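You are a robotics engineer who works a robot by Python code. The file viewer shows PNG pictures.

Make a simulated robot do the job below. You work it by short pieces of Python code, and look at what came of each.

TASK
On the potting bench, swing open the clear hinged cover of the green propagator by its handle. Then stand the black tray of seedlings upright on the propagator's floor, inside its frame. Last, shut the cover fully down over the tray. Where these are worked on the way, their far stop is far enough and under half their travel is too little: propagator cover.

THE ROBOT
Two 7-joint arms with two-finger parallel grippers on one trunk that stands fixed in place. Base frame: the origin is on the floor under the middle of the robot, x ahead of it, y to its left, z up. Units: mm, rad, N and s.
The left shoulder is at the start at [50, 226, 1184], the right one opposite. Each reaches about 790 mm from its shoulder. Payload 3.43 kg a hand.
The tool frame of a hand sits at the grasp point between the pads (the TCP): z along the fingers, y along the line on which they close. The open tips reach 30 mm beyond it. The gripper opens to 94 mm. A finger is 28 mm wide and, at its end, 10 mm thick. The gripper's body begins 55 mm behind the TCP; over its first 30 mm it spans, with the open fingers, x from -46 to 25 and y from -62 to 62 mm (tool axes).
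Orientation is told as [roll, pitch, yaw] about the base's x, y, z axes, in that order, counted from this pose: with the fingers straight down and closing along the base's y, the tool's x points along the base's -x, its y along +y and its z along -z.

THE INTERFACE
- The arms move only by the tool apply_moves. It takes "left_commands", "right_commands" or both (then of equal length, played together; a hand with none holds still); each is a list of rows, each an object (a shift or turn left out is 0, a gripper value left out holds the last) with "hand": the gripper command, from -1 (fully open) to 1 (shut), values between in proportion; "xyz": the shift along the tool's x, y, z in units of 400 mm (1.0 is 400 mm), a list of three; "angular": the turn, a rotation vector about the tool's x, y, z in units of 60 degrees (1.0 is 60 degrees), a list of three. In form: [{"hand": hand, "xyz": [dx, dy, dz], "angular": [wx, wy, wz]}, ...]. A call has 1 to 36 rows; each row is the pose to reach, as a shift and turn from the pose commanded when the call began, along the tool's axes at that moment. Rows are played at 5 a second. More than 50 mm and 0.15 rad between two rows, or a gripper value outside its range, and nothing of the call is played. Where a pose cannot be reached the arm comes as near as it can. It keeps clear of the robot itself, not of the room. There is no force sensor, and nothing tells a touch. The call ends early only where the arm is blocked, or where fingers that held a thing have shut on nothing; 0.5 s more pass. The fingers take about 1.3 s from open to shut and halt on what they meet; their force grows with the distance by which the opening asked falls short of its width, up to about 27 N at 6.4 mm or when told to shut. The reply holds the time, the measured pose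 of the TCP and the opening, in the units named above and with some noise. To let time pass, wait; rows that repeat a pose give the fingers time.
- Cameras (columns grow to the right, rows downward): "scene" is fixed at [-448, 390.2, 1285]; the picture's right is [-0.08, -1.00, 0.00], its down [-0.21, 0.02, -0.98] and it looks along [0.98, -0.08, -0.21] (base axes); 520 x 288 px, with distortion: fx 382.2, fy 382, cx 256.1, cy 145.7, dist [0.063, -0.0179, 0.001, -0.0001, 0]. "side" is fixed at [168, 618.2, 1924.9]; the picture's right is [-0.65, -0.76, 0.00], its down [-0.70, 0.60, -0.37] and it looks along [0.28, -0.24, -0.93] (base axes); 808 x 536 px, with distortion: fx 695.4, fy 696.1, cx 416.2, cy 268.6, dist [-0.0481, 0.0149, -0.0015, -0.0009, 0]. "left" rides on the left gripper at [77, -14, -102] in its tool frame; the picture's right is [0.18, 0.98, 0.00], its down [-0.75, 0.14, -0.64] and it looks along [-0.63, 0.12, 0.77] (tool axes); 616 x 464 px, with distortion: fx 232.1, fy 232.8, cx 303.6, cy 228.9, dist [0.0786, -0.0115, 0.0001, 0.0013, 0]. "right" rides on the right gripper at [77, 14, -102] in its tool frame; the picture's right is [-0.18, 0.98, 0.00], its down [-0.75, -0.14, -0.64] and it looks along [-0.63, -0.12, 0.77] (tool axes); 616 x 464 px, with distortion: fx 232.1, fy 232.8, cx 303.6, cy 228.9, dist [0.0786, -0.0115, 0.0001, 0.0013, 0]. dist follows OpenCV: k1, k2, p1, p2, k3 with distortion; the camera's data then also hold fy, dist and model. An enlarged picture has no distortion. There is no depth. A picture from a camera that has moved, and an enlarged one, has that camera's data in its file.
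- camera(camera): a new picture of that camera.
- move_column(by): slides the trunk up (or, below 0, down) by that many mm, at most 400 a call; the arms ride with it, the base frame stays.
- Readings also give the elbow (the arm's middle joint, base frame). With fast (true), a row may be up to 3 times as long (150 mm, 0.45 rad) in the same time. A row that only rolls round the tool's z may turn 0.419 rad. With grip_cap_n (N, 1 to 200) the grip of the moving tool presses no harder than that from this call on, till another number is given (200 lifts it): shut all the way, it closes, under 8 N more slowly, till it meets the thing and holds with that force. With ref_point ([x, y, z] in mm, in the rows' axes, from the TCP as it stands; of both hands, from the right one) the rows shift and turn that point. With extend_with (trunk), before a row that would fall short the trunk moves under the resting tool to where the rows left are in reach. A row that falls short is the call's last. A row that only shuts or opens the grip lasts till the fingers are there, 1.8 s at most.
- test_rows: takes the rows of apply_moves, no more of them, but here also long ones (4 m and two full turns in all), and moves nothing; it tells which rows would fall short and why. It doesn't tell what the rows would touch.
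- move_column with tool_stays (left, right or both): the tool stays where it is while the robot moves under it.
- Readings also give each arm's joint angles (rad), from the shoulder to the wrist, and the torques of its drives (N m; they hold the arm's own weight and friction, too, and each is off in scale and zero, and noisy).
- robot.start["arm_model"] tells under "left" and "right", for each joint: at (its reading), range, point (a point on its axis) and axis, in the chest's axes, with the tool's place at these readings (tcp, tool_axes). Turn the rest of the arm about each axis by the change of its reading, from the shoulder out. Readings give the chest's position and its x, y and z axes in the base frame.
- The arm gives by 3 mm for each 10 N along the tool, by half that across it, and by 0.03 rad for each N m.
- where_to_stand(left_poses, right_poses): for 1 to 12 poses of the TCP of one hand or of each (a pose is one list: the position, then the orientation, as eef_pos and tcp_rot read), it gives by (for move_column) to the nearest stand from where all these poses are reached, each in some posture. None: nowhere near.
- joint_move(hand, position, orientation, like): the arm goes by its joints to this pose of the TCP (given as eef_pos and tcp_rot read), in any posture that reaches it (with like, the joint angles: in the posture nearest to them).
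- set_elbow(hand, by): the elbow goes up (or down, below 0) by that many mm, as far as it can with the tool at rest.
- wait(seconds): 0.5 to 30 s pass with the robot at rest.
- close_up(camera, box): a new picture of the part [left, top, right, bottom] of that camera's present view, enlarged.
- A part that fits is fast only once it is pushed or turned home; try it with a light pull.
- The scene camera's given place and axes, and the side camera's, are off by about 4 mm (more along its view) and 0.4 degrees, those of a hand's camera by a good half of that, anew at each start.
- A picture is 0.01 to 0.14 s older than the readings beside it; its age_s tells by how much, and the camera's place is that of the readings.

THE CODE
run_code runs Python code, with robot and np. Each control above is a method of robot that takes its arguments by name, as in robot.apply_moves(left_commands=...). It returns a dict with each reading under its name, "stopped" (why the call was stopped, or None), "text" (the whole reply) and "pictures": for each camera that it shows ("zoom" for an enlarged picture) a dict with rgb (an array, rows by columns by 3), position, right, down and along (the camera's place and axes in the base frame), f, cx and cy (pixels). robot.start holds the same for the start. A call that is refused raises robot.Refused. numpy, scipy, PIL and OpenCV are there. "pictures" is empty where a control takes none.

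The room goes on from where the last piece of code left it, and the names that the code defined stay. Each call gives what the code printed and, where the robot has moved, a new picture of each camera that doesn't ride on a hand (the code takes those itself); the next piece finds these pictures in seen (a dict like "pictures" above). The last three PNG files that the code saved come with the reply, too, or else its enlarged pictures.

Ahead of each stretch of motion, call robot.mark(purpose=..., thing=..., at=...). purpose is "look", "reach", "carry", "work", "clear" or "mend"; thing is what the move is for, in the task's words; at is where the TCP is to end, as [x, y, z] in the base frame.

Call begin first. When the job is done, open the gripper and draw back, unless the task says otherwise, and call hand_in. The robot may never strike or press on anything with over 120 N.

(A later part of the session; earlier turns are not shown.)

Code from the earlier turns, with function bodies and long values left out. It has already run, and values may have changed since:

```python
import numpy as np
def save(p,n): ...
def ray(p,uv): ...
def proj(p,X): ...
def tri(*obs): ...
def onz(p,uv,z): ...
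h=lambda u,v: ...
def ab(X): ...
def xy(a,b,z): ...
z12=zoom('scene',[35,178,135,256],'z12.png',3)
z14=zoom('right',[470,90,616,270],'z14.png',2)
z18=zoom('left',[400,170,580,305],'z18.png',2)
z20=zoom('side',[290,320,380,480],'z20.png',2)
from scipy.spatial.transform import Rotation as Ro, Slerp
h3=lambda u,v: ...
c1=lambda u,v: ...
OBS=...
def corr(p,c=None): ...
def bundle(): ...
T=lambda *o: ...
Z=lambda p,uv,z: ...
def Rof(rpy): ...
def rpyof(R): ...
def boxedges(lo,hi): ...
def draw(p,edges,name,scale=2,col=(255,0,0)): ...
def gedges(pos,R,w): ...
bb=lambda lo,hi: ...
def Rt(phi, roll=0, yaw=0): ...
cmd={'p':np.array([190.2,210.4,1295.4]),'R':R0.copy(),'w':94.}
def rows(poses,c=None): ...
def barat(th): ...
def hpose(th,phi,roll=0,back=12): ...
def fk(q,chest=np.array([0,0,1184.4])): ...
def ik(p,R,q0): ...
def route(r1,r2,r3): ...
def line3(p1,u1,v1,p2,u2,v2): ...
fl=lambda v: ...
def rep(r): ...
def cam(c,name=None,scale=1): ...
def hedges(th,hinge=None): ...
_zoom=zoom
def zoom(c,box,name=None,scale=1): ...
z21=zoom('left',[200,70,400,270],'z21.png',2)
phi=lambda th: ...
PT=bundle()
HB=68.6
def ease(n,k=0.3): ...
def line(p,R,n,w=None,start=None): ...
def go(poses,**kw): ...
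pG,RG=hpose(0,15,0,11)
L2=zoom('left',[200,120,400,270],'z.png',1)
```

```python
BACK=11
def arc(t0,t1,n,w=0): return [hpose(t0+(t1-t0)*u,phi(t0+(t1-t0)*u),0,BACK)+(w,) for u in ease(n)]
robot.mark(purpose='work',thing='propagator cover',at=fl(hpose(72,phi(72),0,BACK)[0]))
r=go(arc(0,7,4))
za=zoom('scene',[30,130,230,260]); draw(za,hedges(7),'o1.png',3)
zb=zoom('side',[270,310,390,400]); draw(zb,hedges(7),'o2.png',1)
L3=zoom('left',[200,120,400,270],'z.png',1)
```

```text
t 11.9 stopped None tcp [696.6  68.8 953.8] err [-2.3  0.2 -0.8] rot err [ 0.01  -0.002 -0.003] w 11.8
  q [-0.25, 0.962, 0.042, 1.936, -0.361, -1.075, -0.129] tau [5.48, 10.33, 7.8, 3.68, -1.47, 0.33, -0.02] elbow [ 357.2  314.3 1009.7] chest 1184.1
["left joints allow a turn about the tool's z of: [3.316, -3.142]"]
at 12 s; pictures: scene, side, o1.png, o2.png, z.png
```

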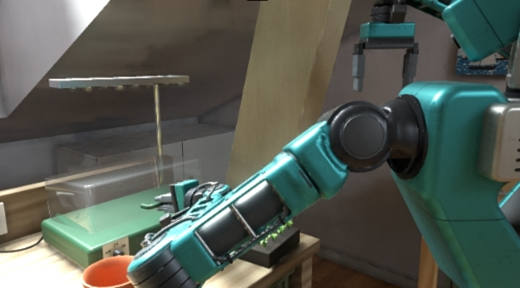

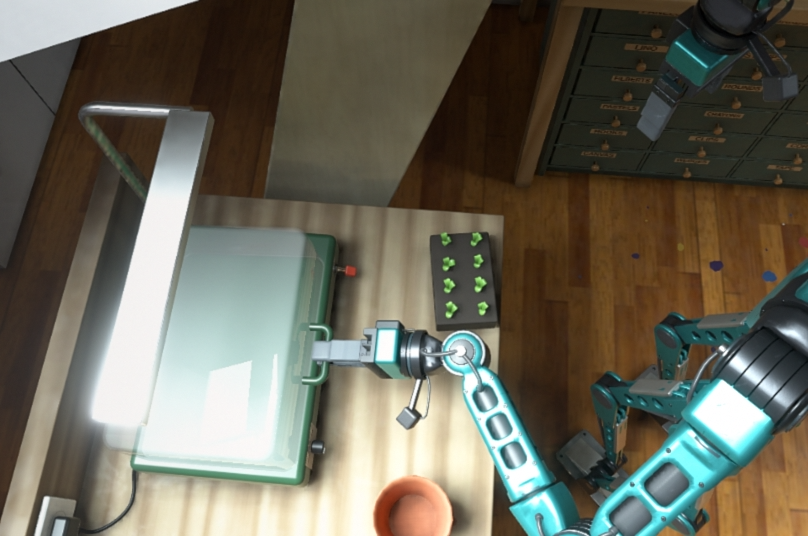

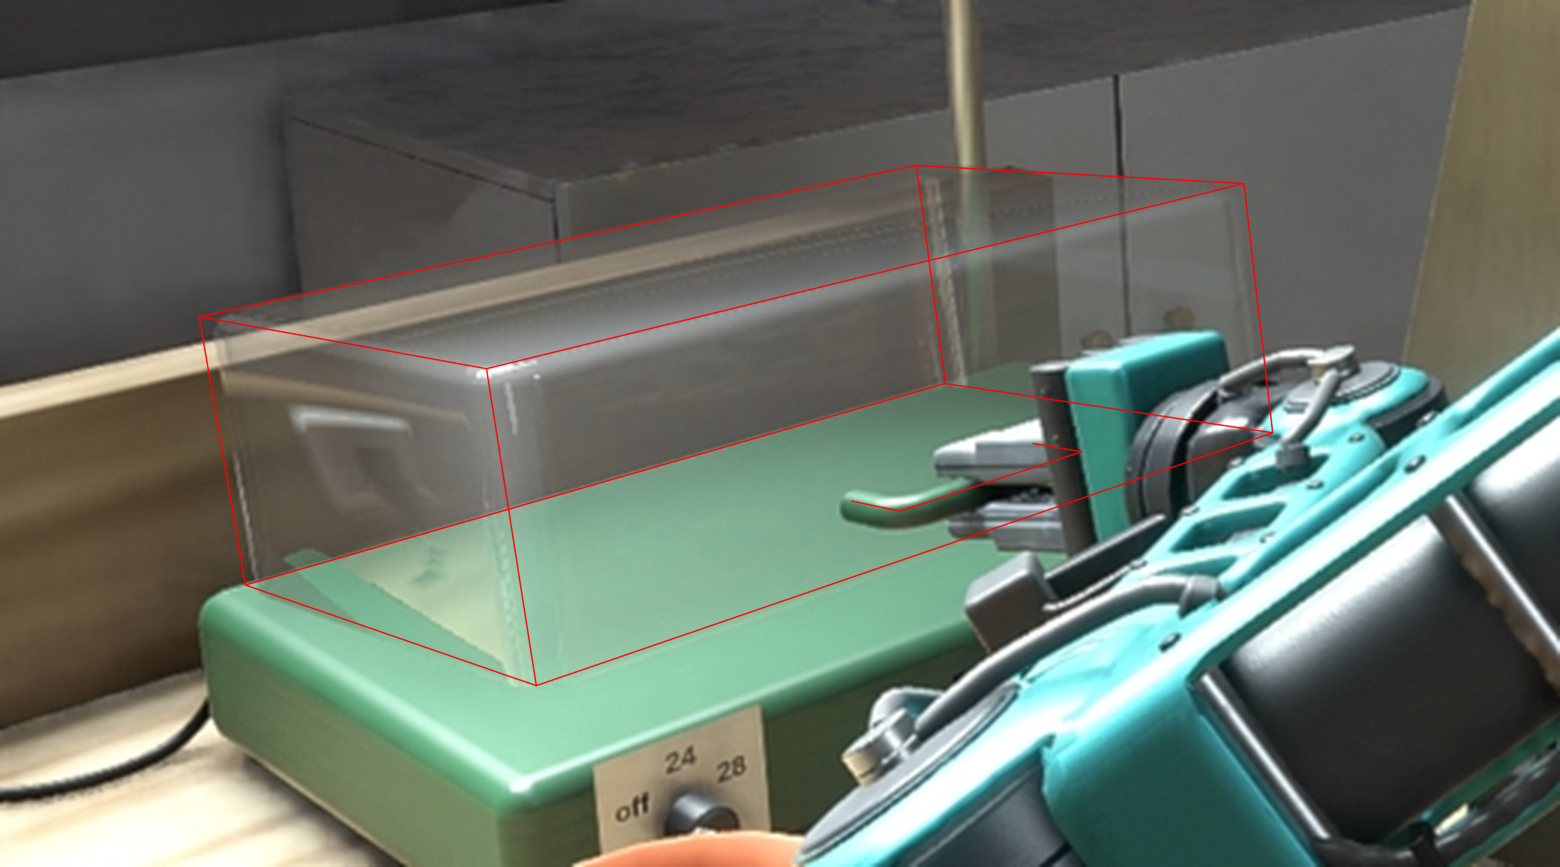

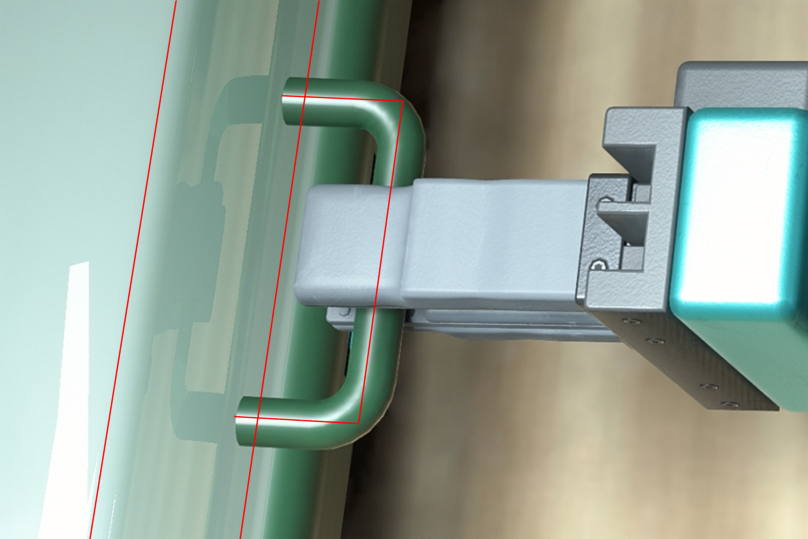

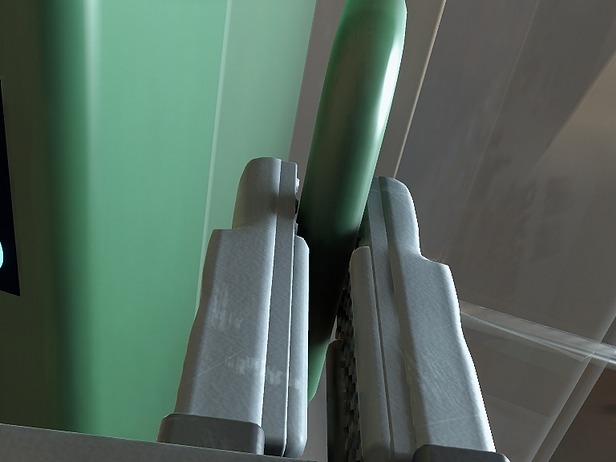

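```python
r=go(arc(7,58,14))
za=zoom('scene',[10,65,250,250]); draw(za,hedges(58),'o1.png',3)
zb=zoom('side',[30,230,280,450]); draw(zb,hedges(58),'o2.png',1)
L3=zoom('left',[200,120,400,270],'z.png',1)
```

```text
t 15.1 stopped None tcp [ 843.9   68.5 1134.6] err [-1.3 -0.1 -0.8] rot err [ 0.008 -0.003  0.011] w 11.8
  q [0.447, 1.101, -0.157, 1.497, -0.187, -0.827, -0.398] tau [8.26, 9.53, 6.73, 3.57, -0.61, 0.62, 0.32] elbow [ 441.   262.8 1063.2] chest 1184.0
["left joints allow a turn about the tool's z of: [2.967, -6.283]"]
at 15 s; pictures: scene, side, o1.png, o2.png, z.png
```

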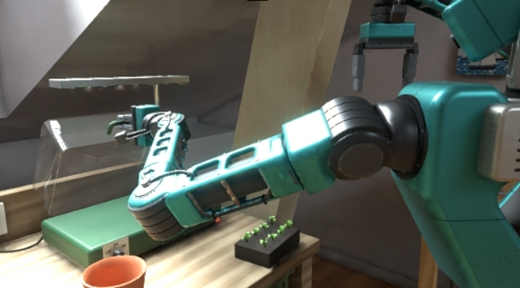

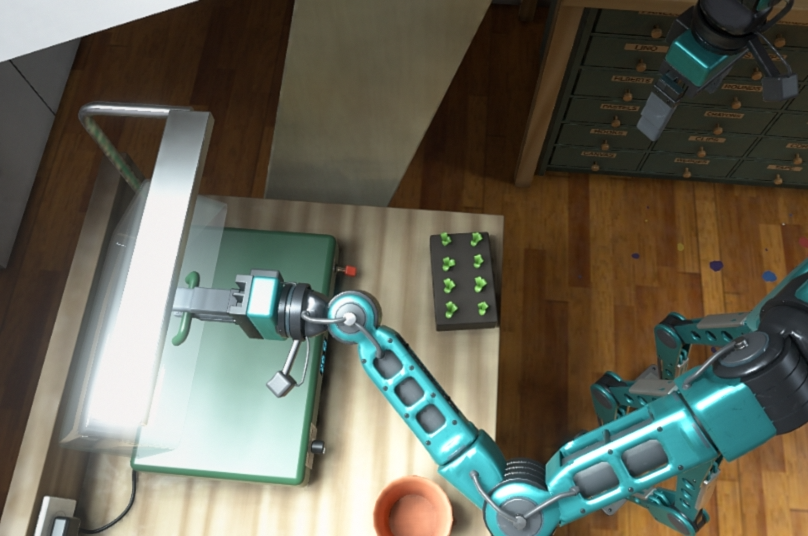

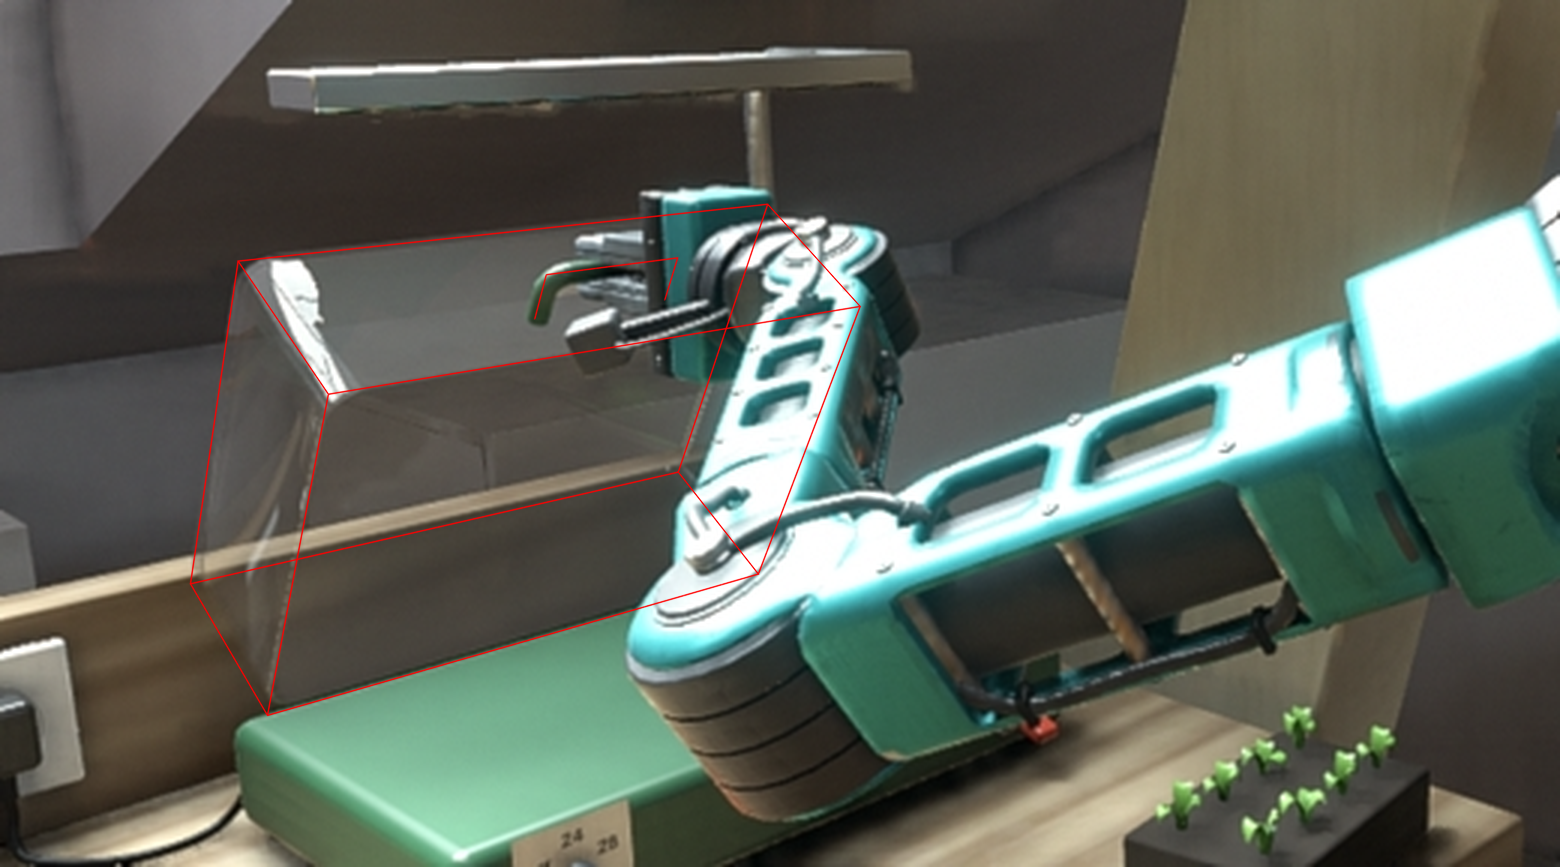

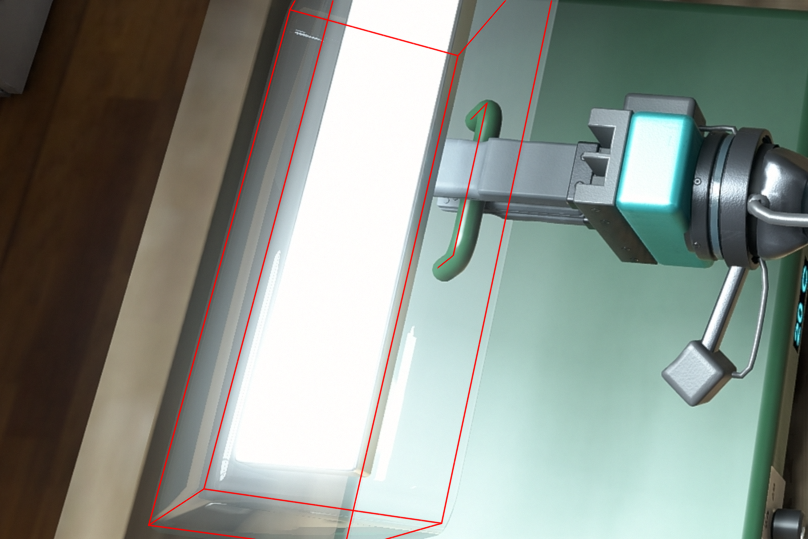

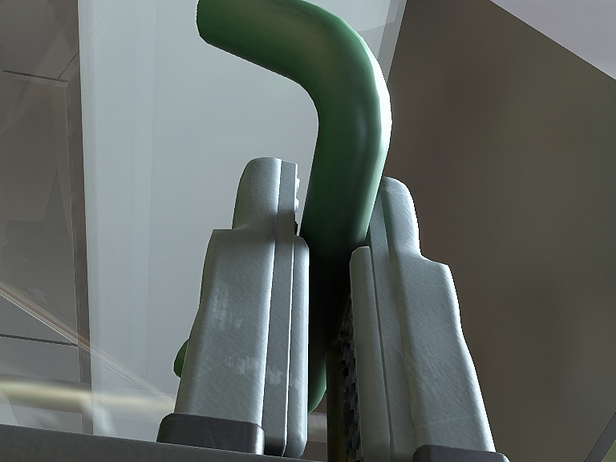

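```python
TH=58
for t1 in (64,69,74):
    r=go(arc(TH,t1,3)); TH=t1
    e=(np.array(r['left_eef_pos'])-cmd['p'])@cmd['R'][:,2]; print(TH,'give',e)
    if e<-3.2 or r['stopped']: break
za=zoom('scene',[10,65,250,250]); draw(za,hedges(TH),'o1.png',3)
zb=zoom('side',[30,230,280,450]); draw(zb,hedges(TH),'o2.png',1)
L3=zoom('left',[200,120,400,270]); draw(L3,hedges(TH),'o3.png',1)
```

```text
t 16.1 stopped None tcp [ 869.2   68.1 1146.6] err [-2.3 -0.5  0.5] rot err [ 0.001 -0.006  0.009] w 11.8
  q [0.574, 1.054, -0.204, 1.361, -0.225, -0.735, -0.431] tau [9.51, 9.28, 6.05, 3.87, -0.28, 0.94, 0.37] elbow [ 450.6  238.2 1062.6] chest 1182.8
["left joints allow a turn about the tool's z of: [3.142, -6.283]"]
64 give -2.2812007231864557
t 17.2 stopped None tcp [ 888.8   68.7 1150.2] err [-5.5  0.1 -2.8] rot err [ 0.007 -0.001  0.011] w 11.9
  q [0.682, 1.005, -0.241, 1.236, -0.269, -0.663, -0.454] tau [13.41, 8.76, 6.59, 3.93, -0.55, 1.73, 0.29] elbow [ 460.2  218.5 1068.7] chest 1183.2
["left joints allow a turn about the tool's z of: [3.142, -6.283]"]
69 give -5.610526204553451
at 17 s; pictures: scene, side, o1.png, o2.png, o3.png
```

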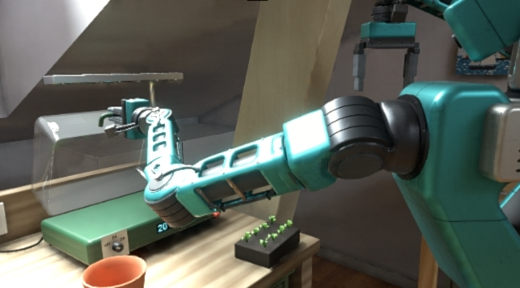

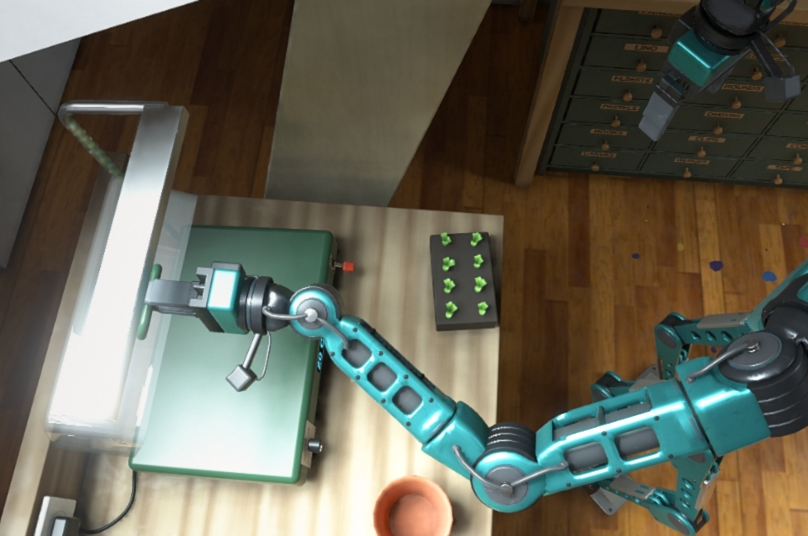

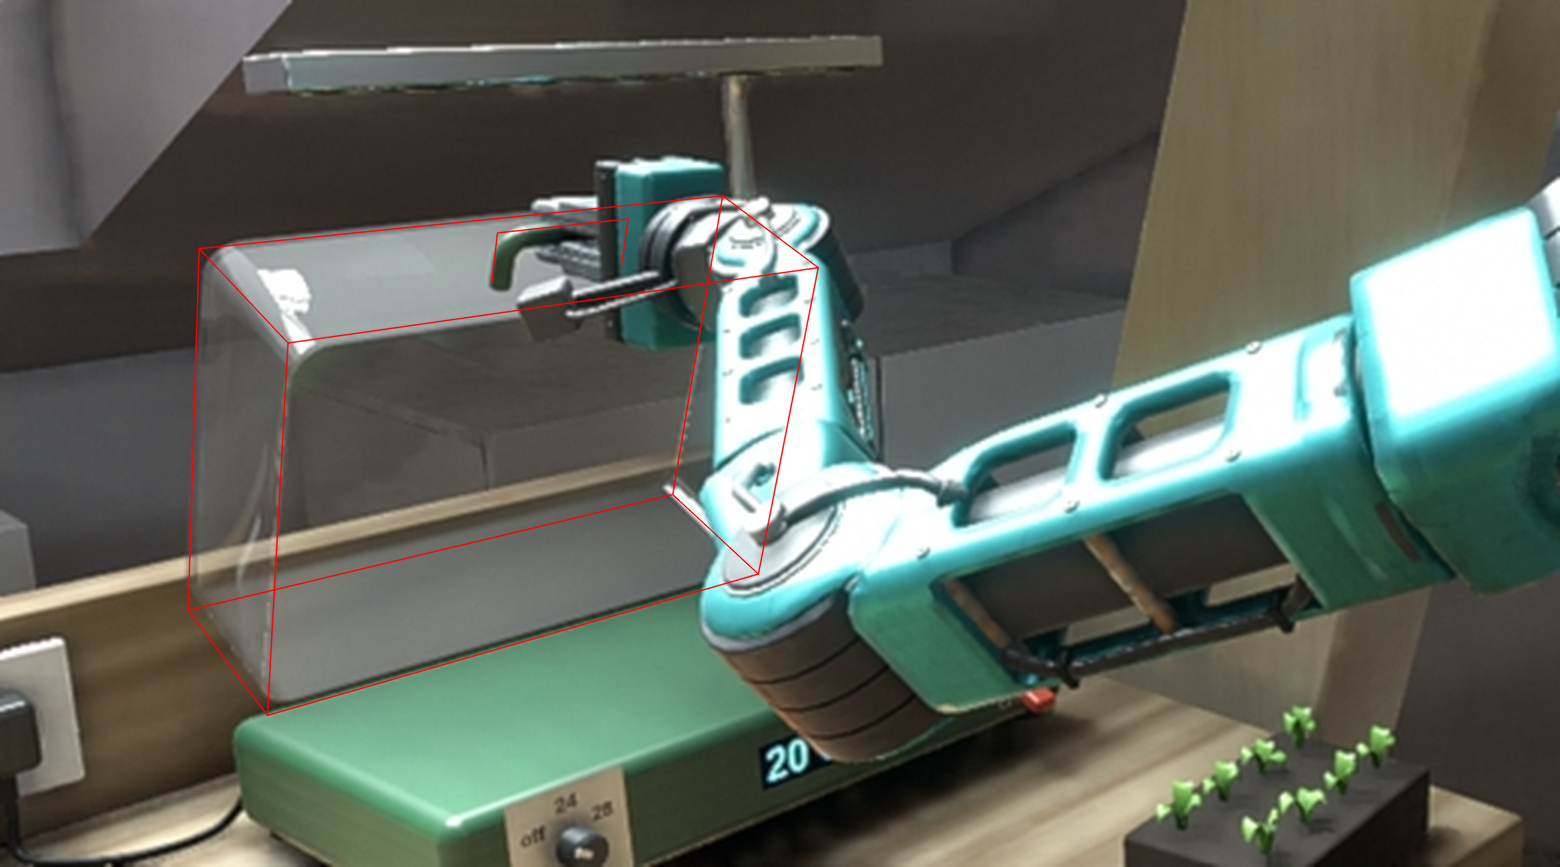

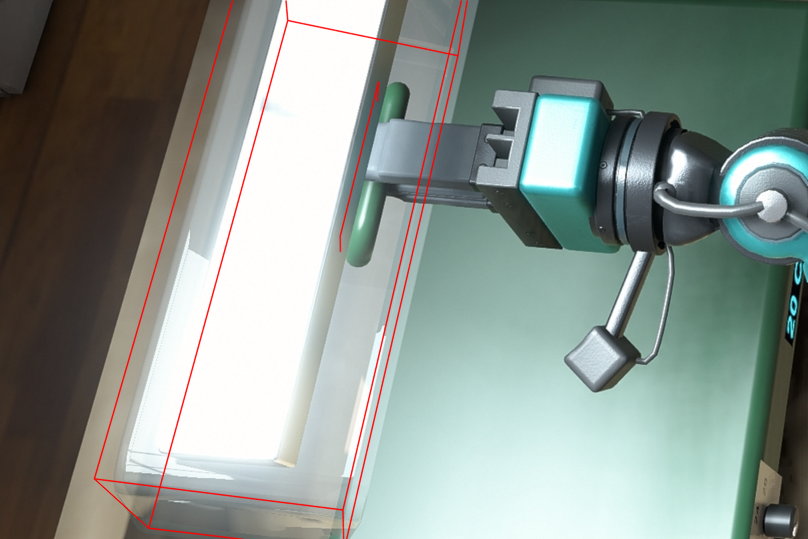

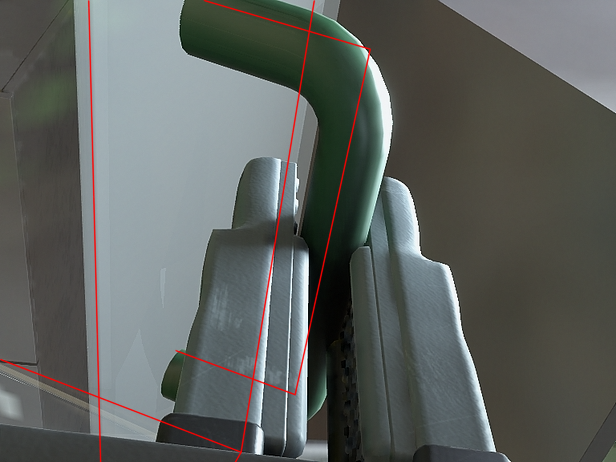

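```python
zc=zoom('side',[290,320,380,480],'zc.png',2); zd=zoom('scene',[95,205,195,262],'zd.png',3); ze=zoom('side',[30,80,500,536],'ze.png',2)
```

```text
at 17 s; pictures: zc.png, zd.png, ze.png
```

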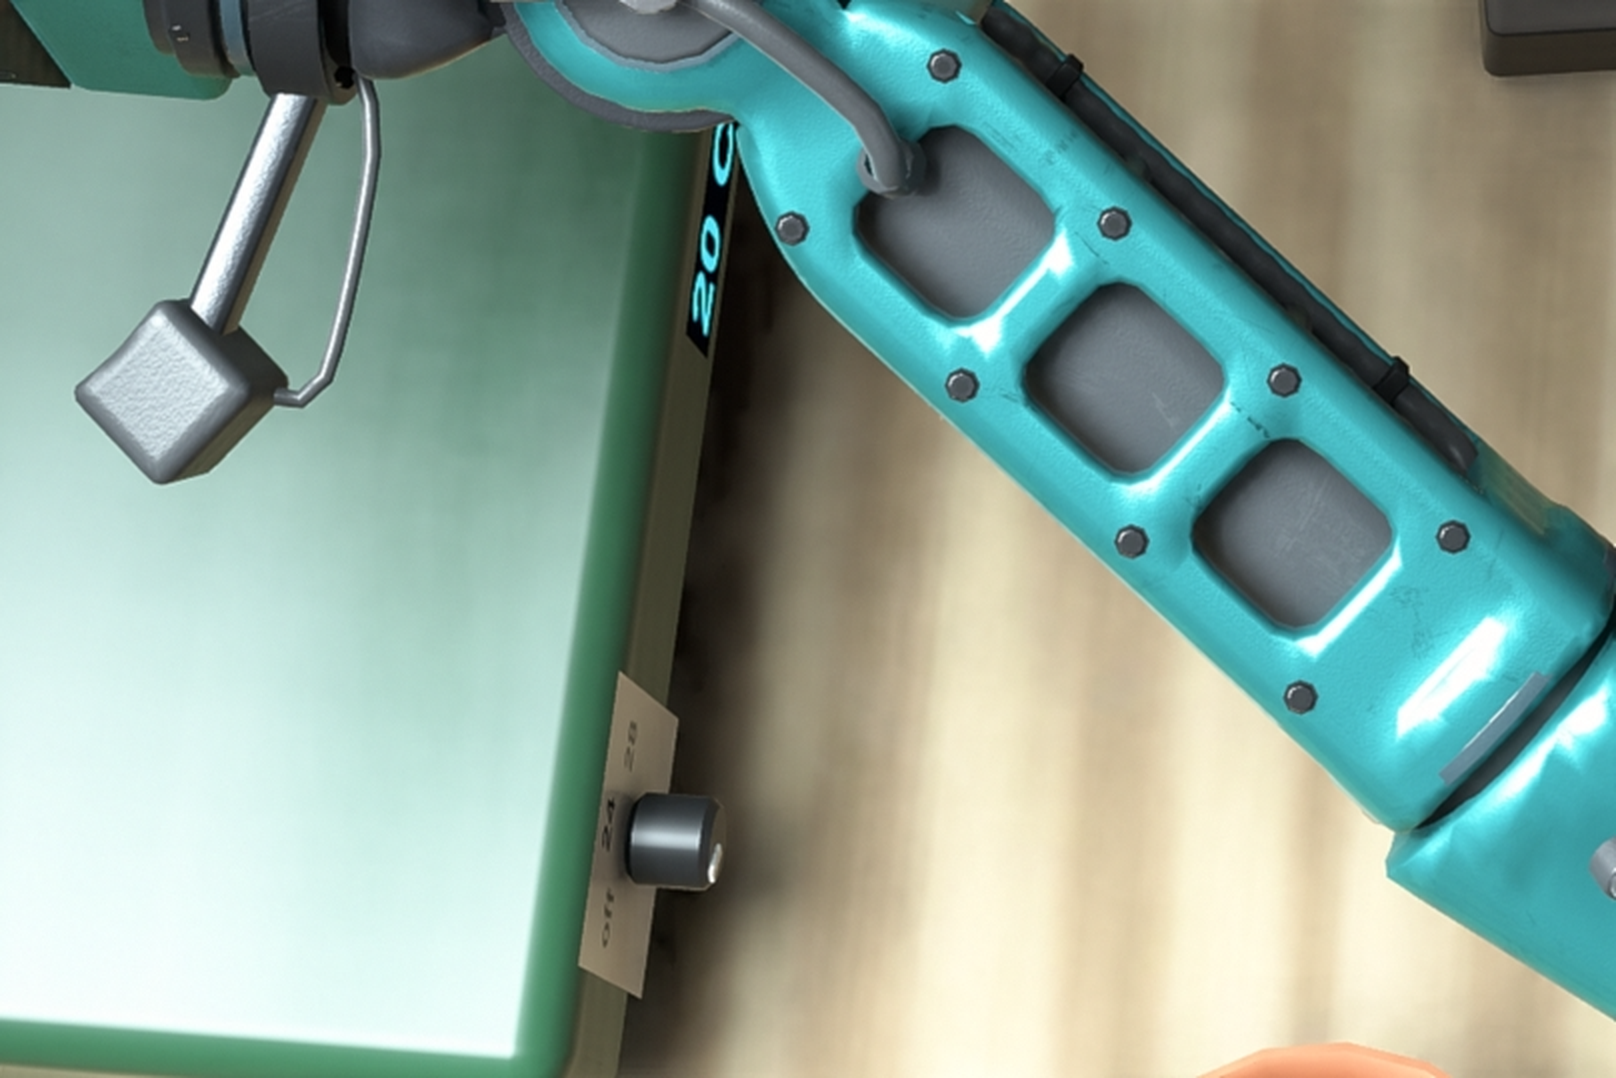

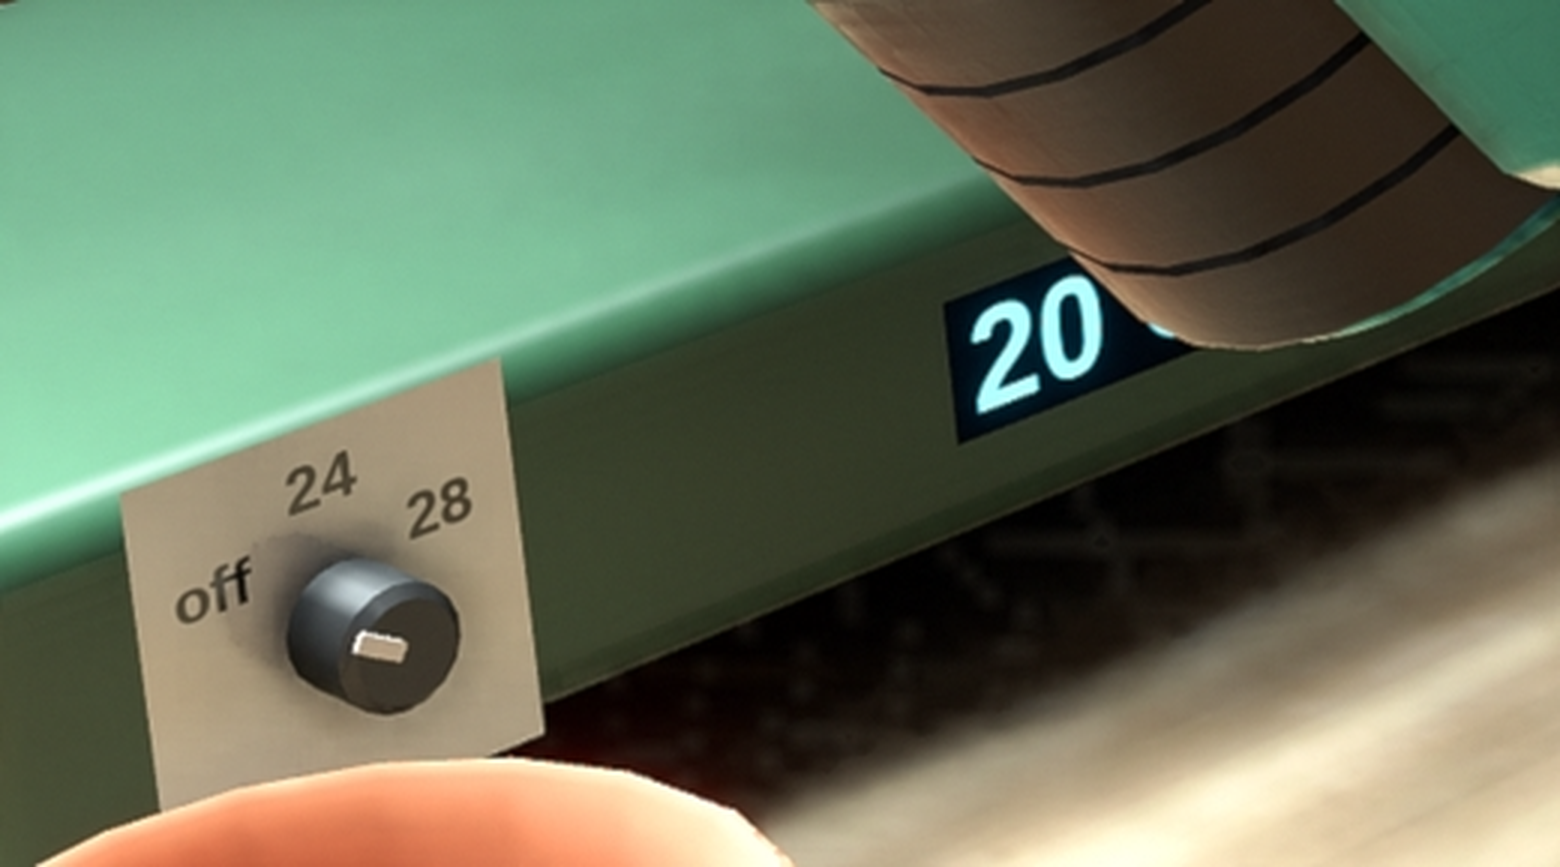

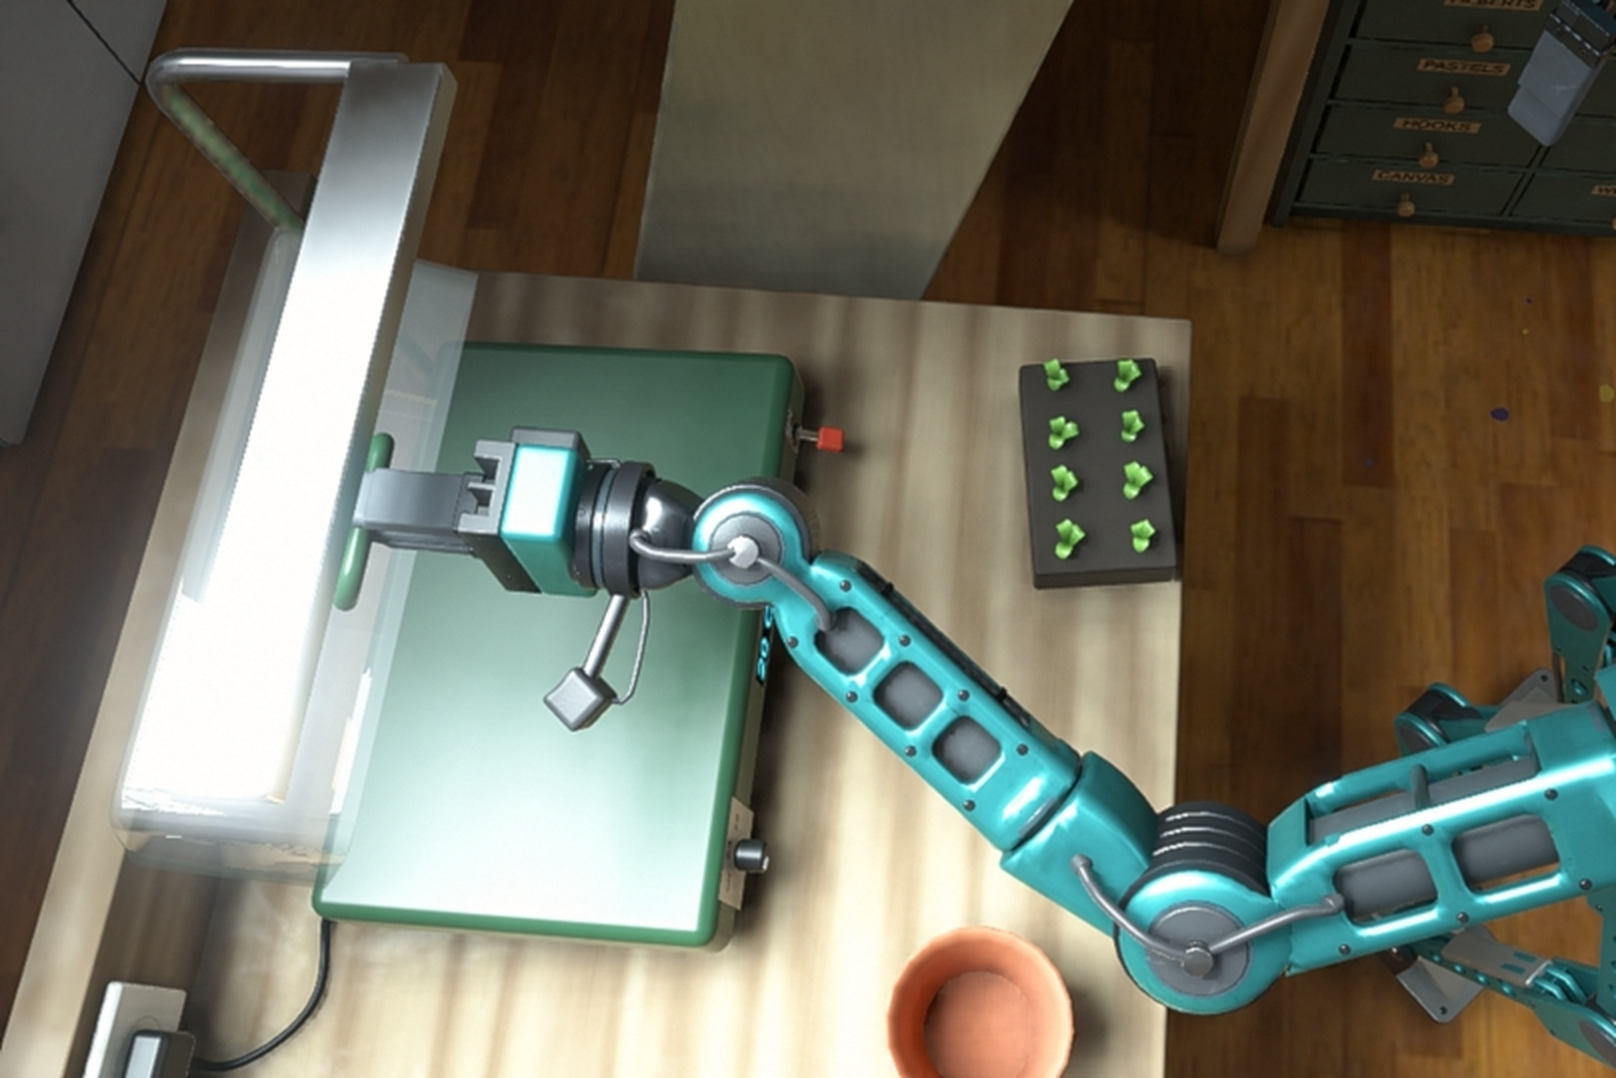

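```python
print(T((zd,h3(121,493)),(zc,h(579,965))),T((zd,h3(500,358)),(zc,h(620,672))),T((zd,h3(545,733)),(zc,h(678,719))))
robot.mark(purpose='mend',thing='propagator cover',at=fl(hpose(62.3,phi(62.3),0,BACK)[0]))
r=go(arc(TH,62.3,6)); TH=62.3
za=zoom('scene',[10,65,250,250]); 
E3=bb((728,-149,826),(985,243,890))+bb((835,-132,1227),(884,227,1244))
draw(za,hedges(61)+E3,'o1.png',3)
zd=zoom('scene',[95,205,195,262],'zd.png',3)
L3=zoom('left',[200,120,400,270]); draw(L3,hedges(61),'o3.png',1)
```

```text
(array([731.2, 218.4, 906.9]), [0.5, 0.5]) (array([731.4, 157. , 906.7]), [0.4, 0.4]) (array([727.3, 156.8, 845.4]), [0.5, 0.5])
t 18.6 stopped None tcp [ 863.9   66.9 1144. ] err [-0.  -1.7  0.6] rot err [-0.01   0.004  0.012] w 11.8
  q [0.552, 1.054, -0.19, 1.386, -0.243, -0.756, -0.419] tau [8.21, 10.3, 6.65, 2.43, -0.26, -0.31, 0.28] elbow [ 448.6  243.4 1063. ] chest 1184.0
["left joints allow a turn about the tool's z of: [3.142, -6.283]"]
at 19 s; pictures: scene, side, o1.png, zd.png, o3.png
```

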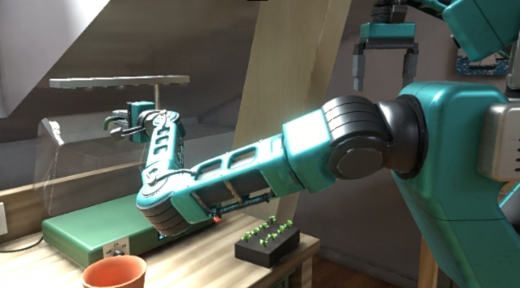

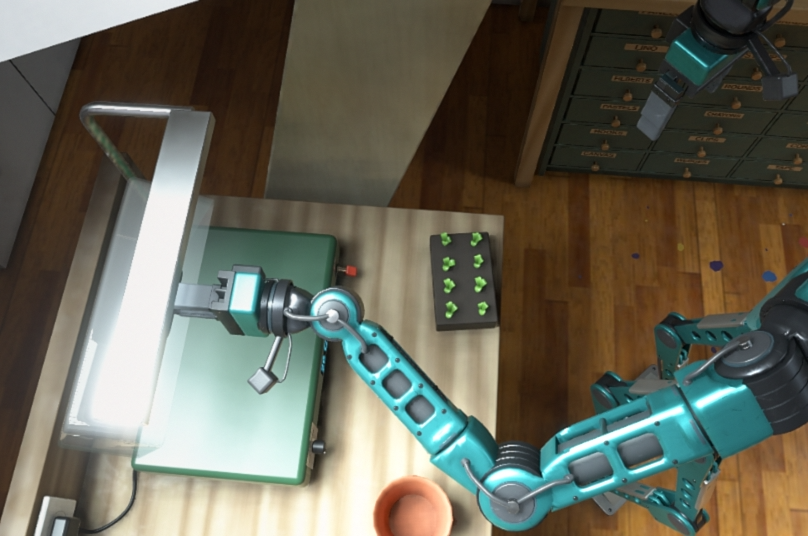

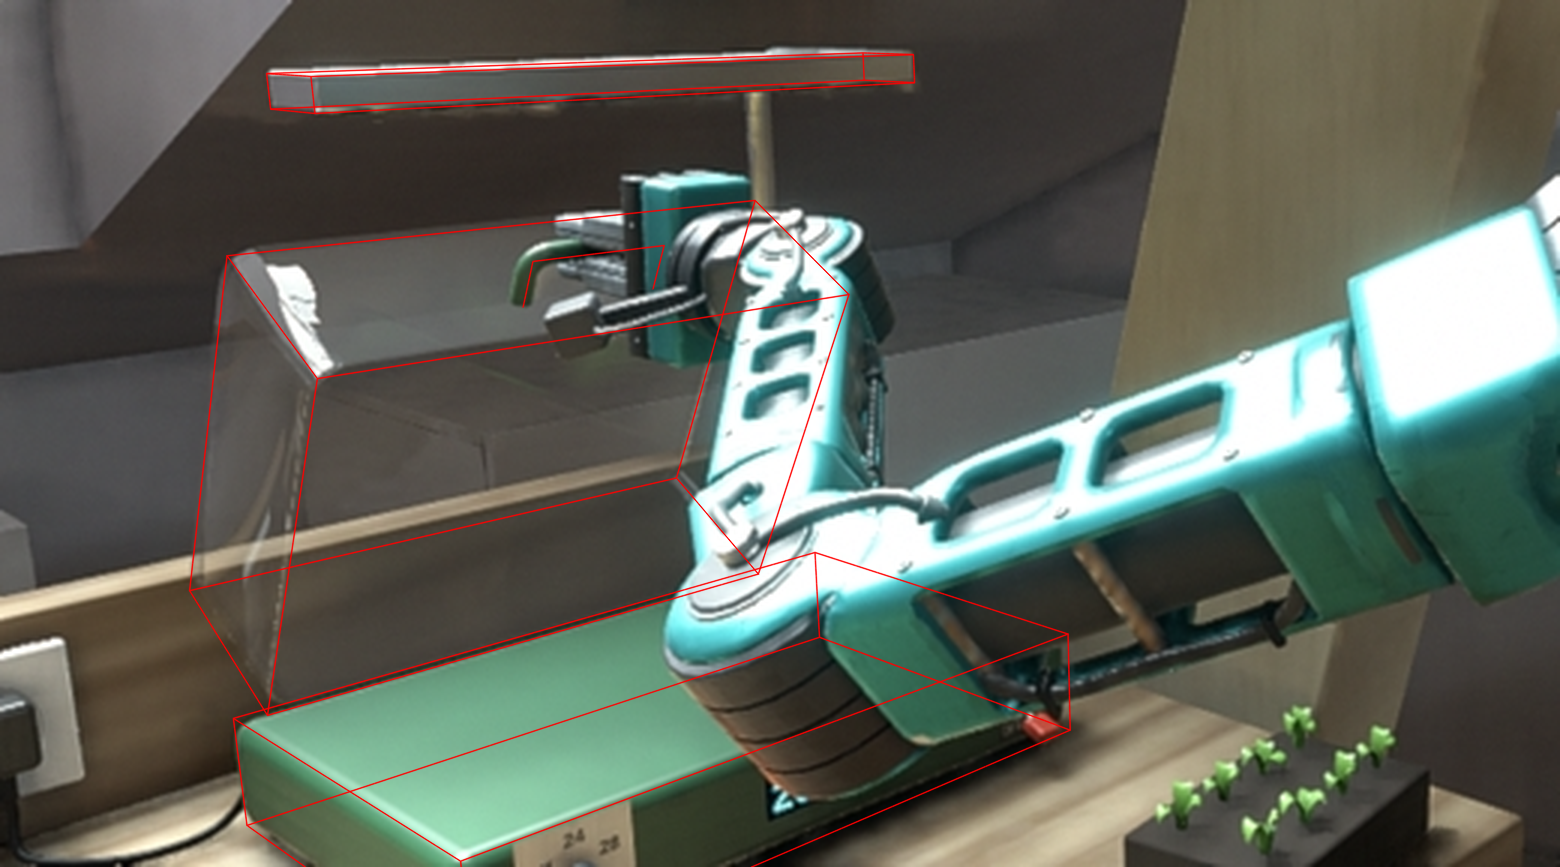

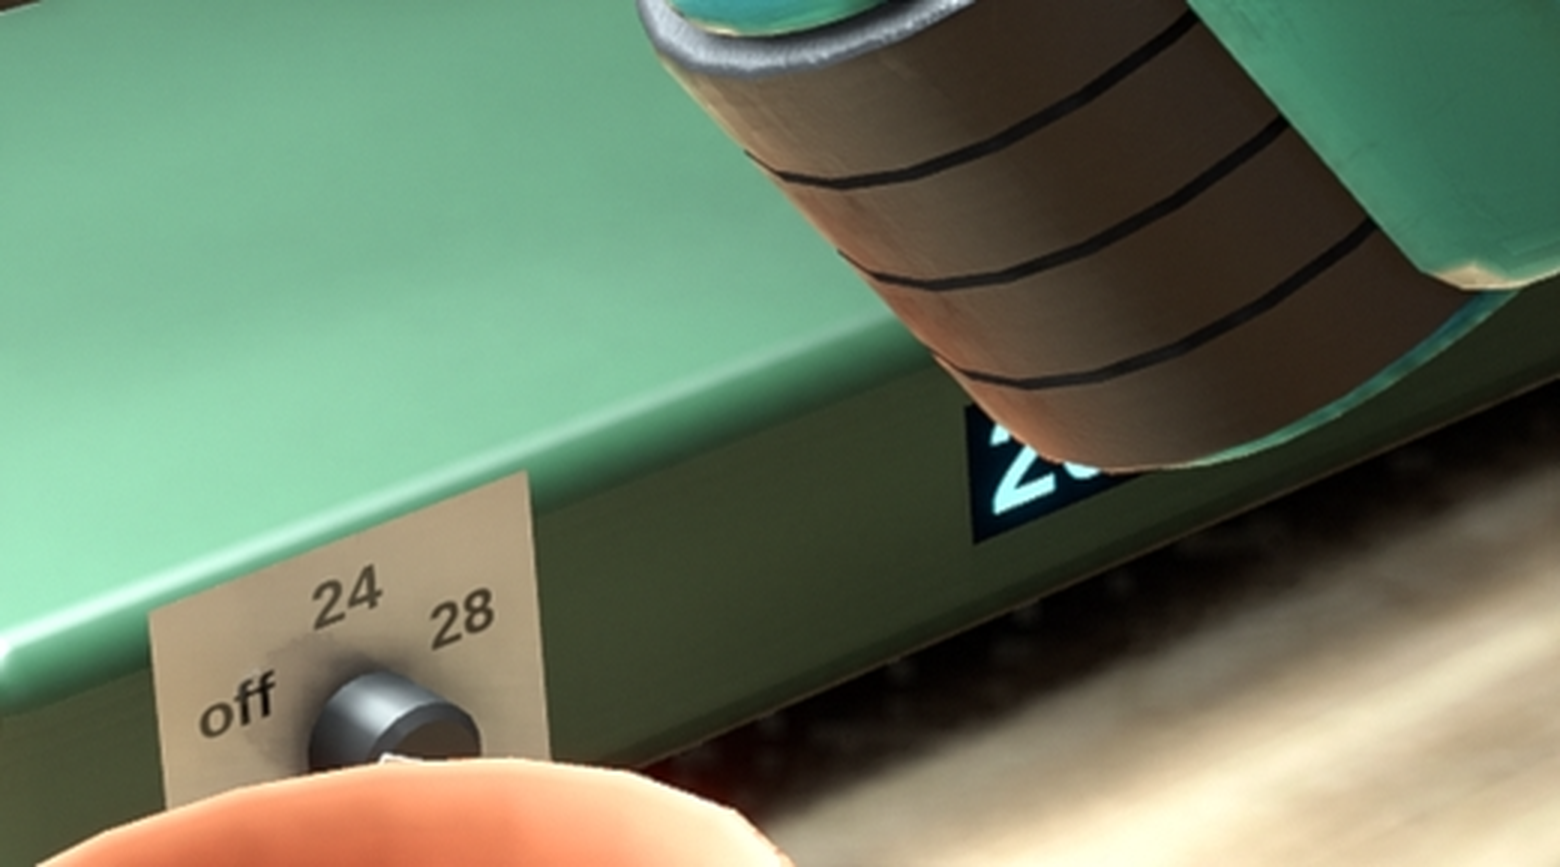

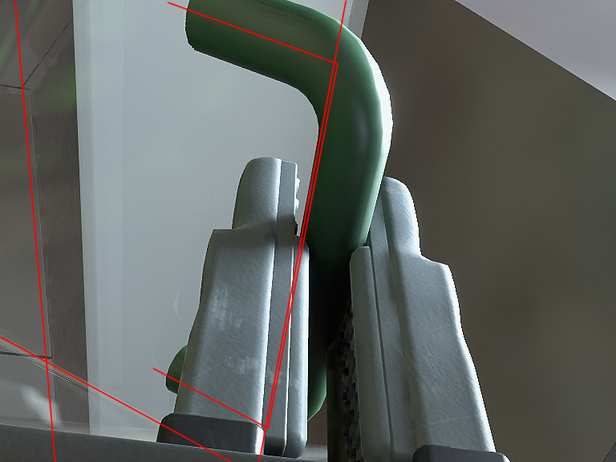

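```python
from scipy.interpolate import CubicSpline, PchipInterpolator
def path(keys,n,k=0.25):
    # keys: (a,b,z,phi,roll,yaw,w); smooth path through them
    K=np.array(keys,float); d=np.diff(K,axis=0)
    L=np.sqrt((d[:,:3]**2).sum(1)+((d[:,3:6]*5.)**2).sum(1)); u=np.r_[0,np.cumsum(L)]/L.sum()
    f=PchipInterpolator(u,K[:,:6]); out=[]
    for t in ease(n,k):
        t=min(t,1); v=f(t); w=K[min(np.searchsorted(u,t-1e-9),len(K)-1),6]
        out.append((xy(*v[:3]),Rt(*v[3:6]),float(w)))
    return out
def steps(P,start=None):
    Q=[start or (cmd['p'],cmd['R'],0)]+P
    return round(max(np.linalg.norm(a[0]-b[0]) for a,b in zip(Q,Q[1:])),1),round(max(Ro.from_matrix(a[1].T@b[1]).magnitude() for a,b in zip(Q,Q[1:])),3)
abf=lambda X:np.array([(X[0]+X[1])/2**.5,(X[1]-X[0])/2**.5,X[2]])
k0=tuple(abf(cmd['p']))+(phi(TH),0,0,20)
TC=np.array([517.6,-102.6]); ty=8.3; nrm=np.array([np.cos(np.radians(ty)),np.sin(np.radians(ty))])
hk=TC+nrm*(49.5+14+12)
keys1=[k0,(820,HB,1143,0,0,0,20),(740,45,1120,15,-15,0,94),(hk[0]+18,hk[1]+8,940,74,-84,6,94),(hk[0]+3,hk[1],895,81,-90,ty,94),(hk[0],hk[1],858,82,-90,ty,94)]
P1=path(keys1,24); print(steps(P1))
keys2=[keys1[-1],(hk[0]-11,hk[1]-1.6,858,82,-90,ty,94),(534.6,-101,858,82,-90,0,94)]
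P2=path(keys2,8)
keys3=[keys2[-1],(541,-101,880,82,-90,0,94),(530,-101,935,76,-88,0,94),(420,-101,945,45,-45,0,94),(365,-101,875,12,-8,0,60),(375,-101,839,0,0,0,60)]
P3=path(keys3,22); print(steps(P3,P2[-1]))
allP=P1[1::2]+P2[3::4]+P3[1::2]+[(xy(417.5,-101,839),Rt(0),None),(xy(425,-95,880),Rt(0),None),(xy(520,0,925),Rt(0),None),(xy(694,HB,925),Rt(0),None),(xy(694,HB,908),Rt(0),None)]
print(robot.test_rows(left_commands=rows(allP))['text'])
q=np.array(r['left_joint angles'])
for p,R,w in allP:
    q,e=ik(p,R,q); pts=fk(q)[2]; print(ab(p),q.round(2),round(e,1),'el',ab(pts[3]),'wr',pts[5].round())
```

```text
(np.float64(26.8), 0.149)
(np.float64(29.7), 0.163)
left hand would fall short: row 23, 24, 25, 26, 27, 28, 29, 30 (row 23: joint 3, 6 at its end (1 is at the shoulder); short by 25.0 mm and 0.209 rad; another posture of the arm reaches the last pose; with extend_with the robot looks for a place from which the rows are in reach)
[ 847.7   68.6 1143.3] [ 0.47  1.09 -0.15  1.48 -0.21 -0.81 -0.39] 0.0 el [ 442.5  255.1 1065. ] wr [ 417.  514. 1141.]
[ 808.3   68.1 1142.3] [ 0.29  1.15 -0.05  1.68 -0.16 -0.95 -0.36] 0.0 el [ 429.2  281.2 1069.8] wr [ 389.  485. 1145.]
[ 761.    55.3 1130.3] [ 0.19  1.13  0.05  1.88  0.   -1.16 -0.33] 0.0 el [ 421.   287.7 1062.6] wr [ 366.  445. 1160.]
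[ 724.4   35.8 1110.4] [ 0.26  1.04  0.05  1.98  0.13 -1.4  -0.26] 0.0 el [ 422.6  268.5 1042.9] wr [ 361.  411. 1175.]
[ 696.9   13.3 1087.7] [ 0.38  0.92  0.01  2.    0.18 -1.61 -0.14] 0.0 el [ 426.6  233.6 1020.1] wr [ 368.  385. 1183.]
[ 674.1  -11.7 1061. ] [ 0.47  0.77 -0.02  1.98  0.17 -1.79  0.02] 0.0 el [427.2 190.2 999. ] wr [ 385.  364. 1184.]
[ 654.5  -37.1 1030.1] [ 0.54  0.62 -0.03  1.91  0.14 -1.93  0.21] 0.0 el [420.8 146.7 981.5] wr [ 408.  348. 1177.]
[636.  -60.3 994.6] [ 0.58  0.62 -0.13  1.82  0.28 -1.99  0.56] 0.1 el [425.8 140.1 986.6] wr [ 431.  338. 1161.]
[617.  -78.9 954.4] [ 0.59  0.63 -0.22  1.73  0.44 -1.99  0.88] 0.0 el [427.6 137.8 988.6] wr [ 452.  332. 1134.]
[599.1 -90.4 912.2] [ 0.55  0.54 -0.19  1.64  0.46 -1.99  1.05] 0.0 el [412.9 123.4 971.9] wr [ 466.  332. 1099.]
[593.1 -91.7 874. ] [ 0.5   0.51 -0.19  1.58  0.46 -1.91  1.06] 0.0 el [400.5 125.5 959.9] wr [ 468.  333. 1062.]
[592.3 -91.7 858. ] [ 0.48  0.51 -0.19  1.56  0.45 -1.87  1.06] 0.0 el [395.7 127.1 955.6] wr [ 468.  333. 1046.]
[559.5 -96.7 858. ] [ 0.42  0.49 -0.2   1.68  0.44 -1.92  1.1 ] 0.0 el [382.6 132.2 944.8] wr [ 448.  307. 1046.]
[ 534.6 -101.   858. ] [ 0.37  0.49 -0.23  1.77  0.46 -1.93  1.06] 0.0 el [375.7 139.8 939.9] wr [ 431.  288. 1046.]
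[ 540.1 -101.   873.4] [ 0.41  0.5  -0.22  1.77  0.47 -1.97  1.05] 0.0 el [382.4 135.5 944.8] wr [ 435.  292. 1062.]
[ 535.5 -101.   922.2] [ 0.54  0.68 -0.4   1.88  0.69 -1.99  1.24] 0.0 el [424.3 157.  987. ] wr [ 424.  281. 1109.]
[ 514.1 -101.   938.9] [ 0.57  0.76 -0.53  2.04  0.65 -1.99  1.3 ] 0.0 el [ 434.   169.1 1001.4] wr [ 390.  247. 1118.]
[ 477.8 -101.   942.9] [ 0.68  0.84 -0.82  2.21  0.59 -1.99  1.33] 0.0 el [ 450.   174.4 1026. ] wr [ 345.  202. 1110.]
[ 439.7 -101.   944.7] [ 1.08  0.87 -1.42  2.33  0.61 -1.99  1.46] 0.1 el [ 482.9  145.9 1088.3] wr [ 299.  156. 1094.]
[ 412.1 -101.   943.7] [ 1.52  0.66 -2.01  2.37  0.72 -1.99  1.67] 0.1 el [ 493.3   67.8 1162.4] wr [ 262.  120. 1070.]
[ 387.7 -101.   926.2] [ 1.66  0.29 -2.35  2.31  0.88 -1.99  1.87] 0.0 el [ 454.7  -34.1 1196.8] wr [ 231.   88. 1025.]
[ 369.5 -101.   896.8] [ 1.62 -0.05 -2.55  2.16  1.04 -1.99  1.93] 1.6 el [ 389.7 -109.8 1181.4] wr [208.  63. 964.]
[ 365.6 -101.   868.3] [ 1.55 -0.11 -2.55  2.02  1.1  -1.99  1.75] 38.0 el [ 376.4 -119.1 1160.4] wr [220.  41. 937.]
[ 371.9 -101.   846.7] [ 1.47 -0.07 -2.55  1.91  1.04 -1.99  1.6 ] 62.7 el [ 383.2 -110.7 1138.7] wr [238.  39. 913.]
[ 375. -101.  839.] [ 1.44 -0.05 -2.55  1.86  1.   -1.99  1.55] 70.7 el [ 386.9 -105.4 1128.6] wr [245.  41. 902.]
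[ 417.5 -101.   839. ] [ 1.39  0.12 -2.55  1.81  0.73 -1.99  1.4 ] 62.5 el [ 421.7  -66.5 1114.7] wr [274.  83. 883.]
[425. -95. 880.] [ 1.56  0.12 -2.55  1.97  0.86 -1.99  1.44] 64.5 el [ 427.2  -71.6 1164.7] wr [274.  85. 935.]
[520.   0. 925.] [ 0.52  1.07 -1.47  2.16 -0.73 -1.99  0.4 ] 0.2 el [ 435.7  247.7 1045. ] wr [233. 234. 925.]
[694.   68.6 925. ] [ 0.6   1.32 -1.36  1.78 -0.56 -1.41  0.66] 0.0 el [ 439.6  289.1 1109.5] wr [308. 405. 925.]
[694.   68.6 908. ] [ 0.57  1.28 -1.35  1.73 -0.59 -1.41  0.69] 0.0 el [ 439.5  283.8 1098.6] wr [308. 405. 908.]
at 19 s; pictures: scene, side
```

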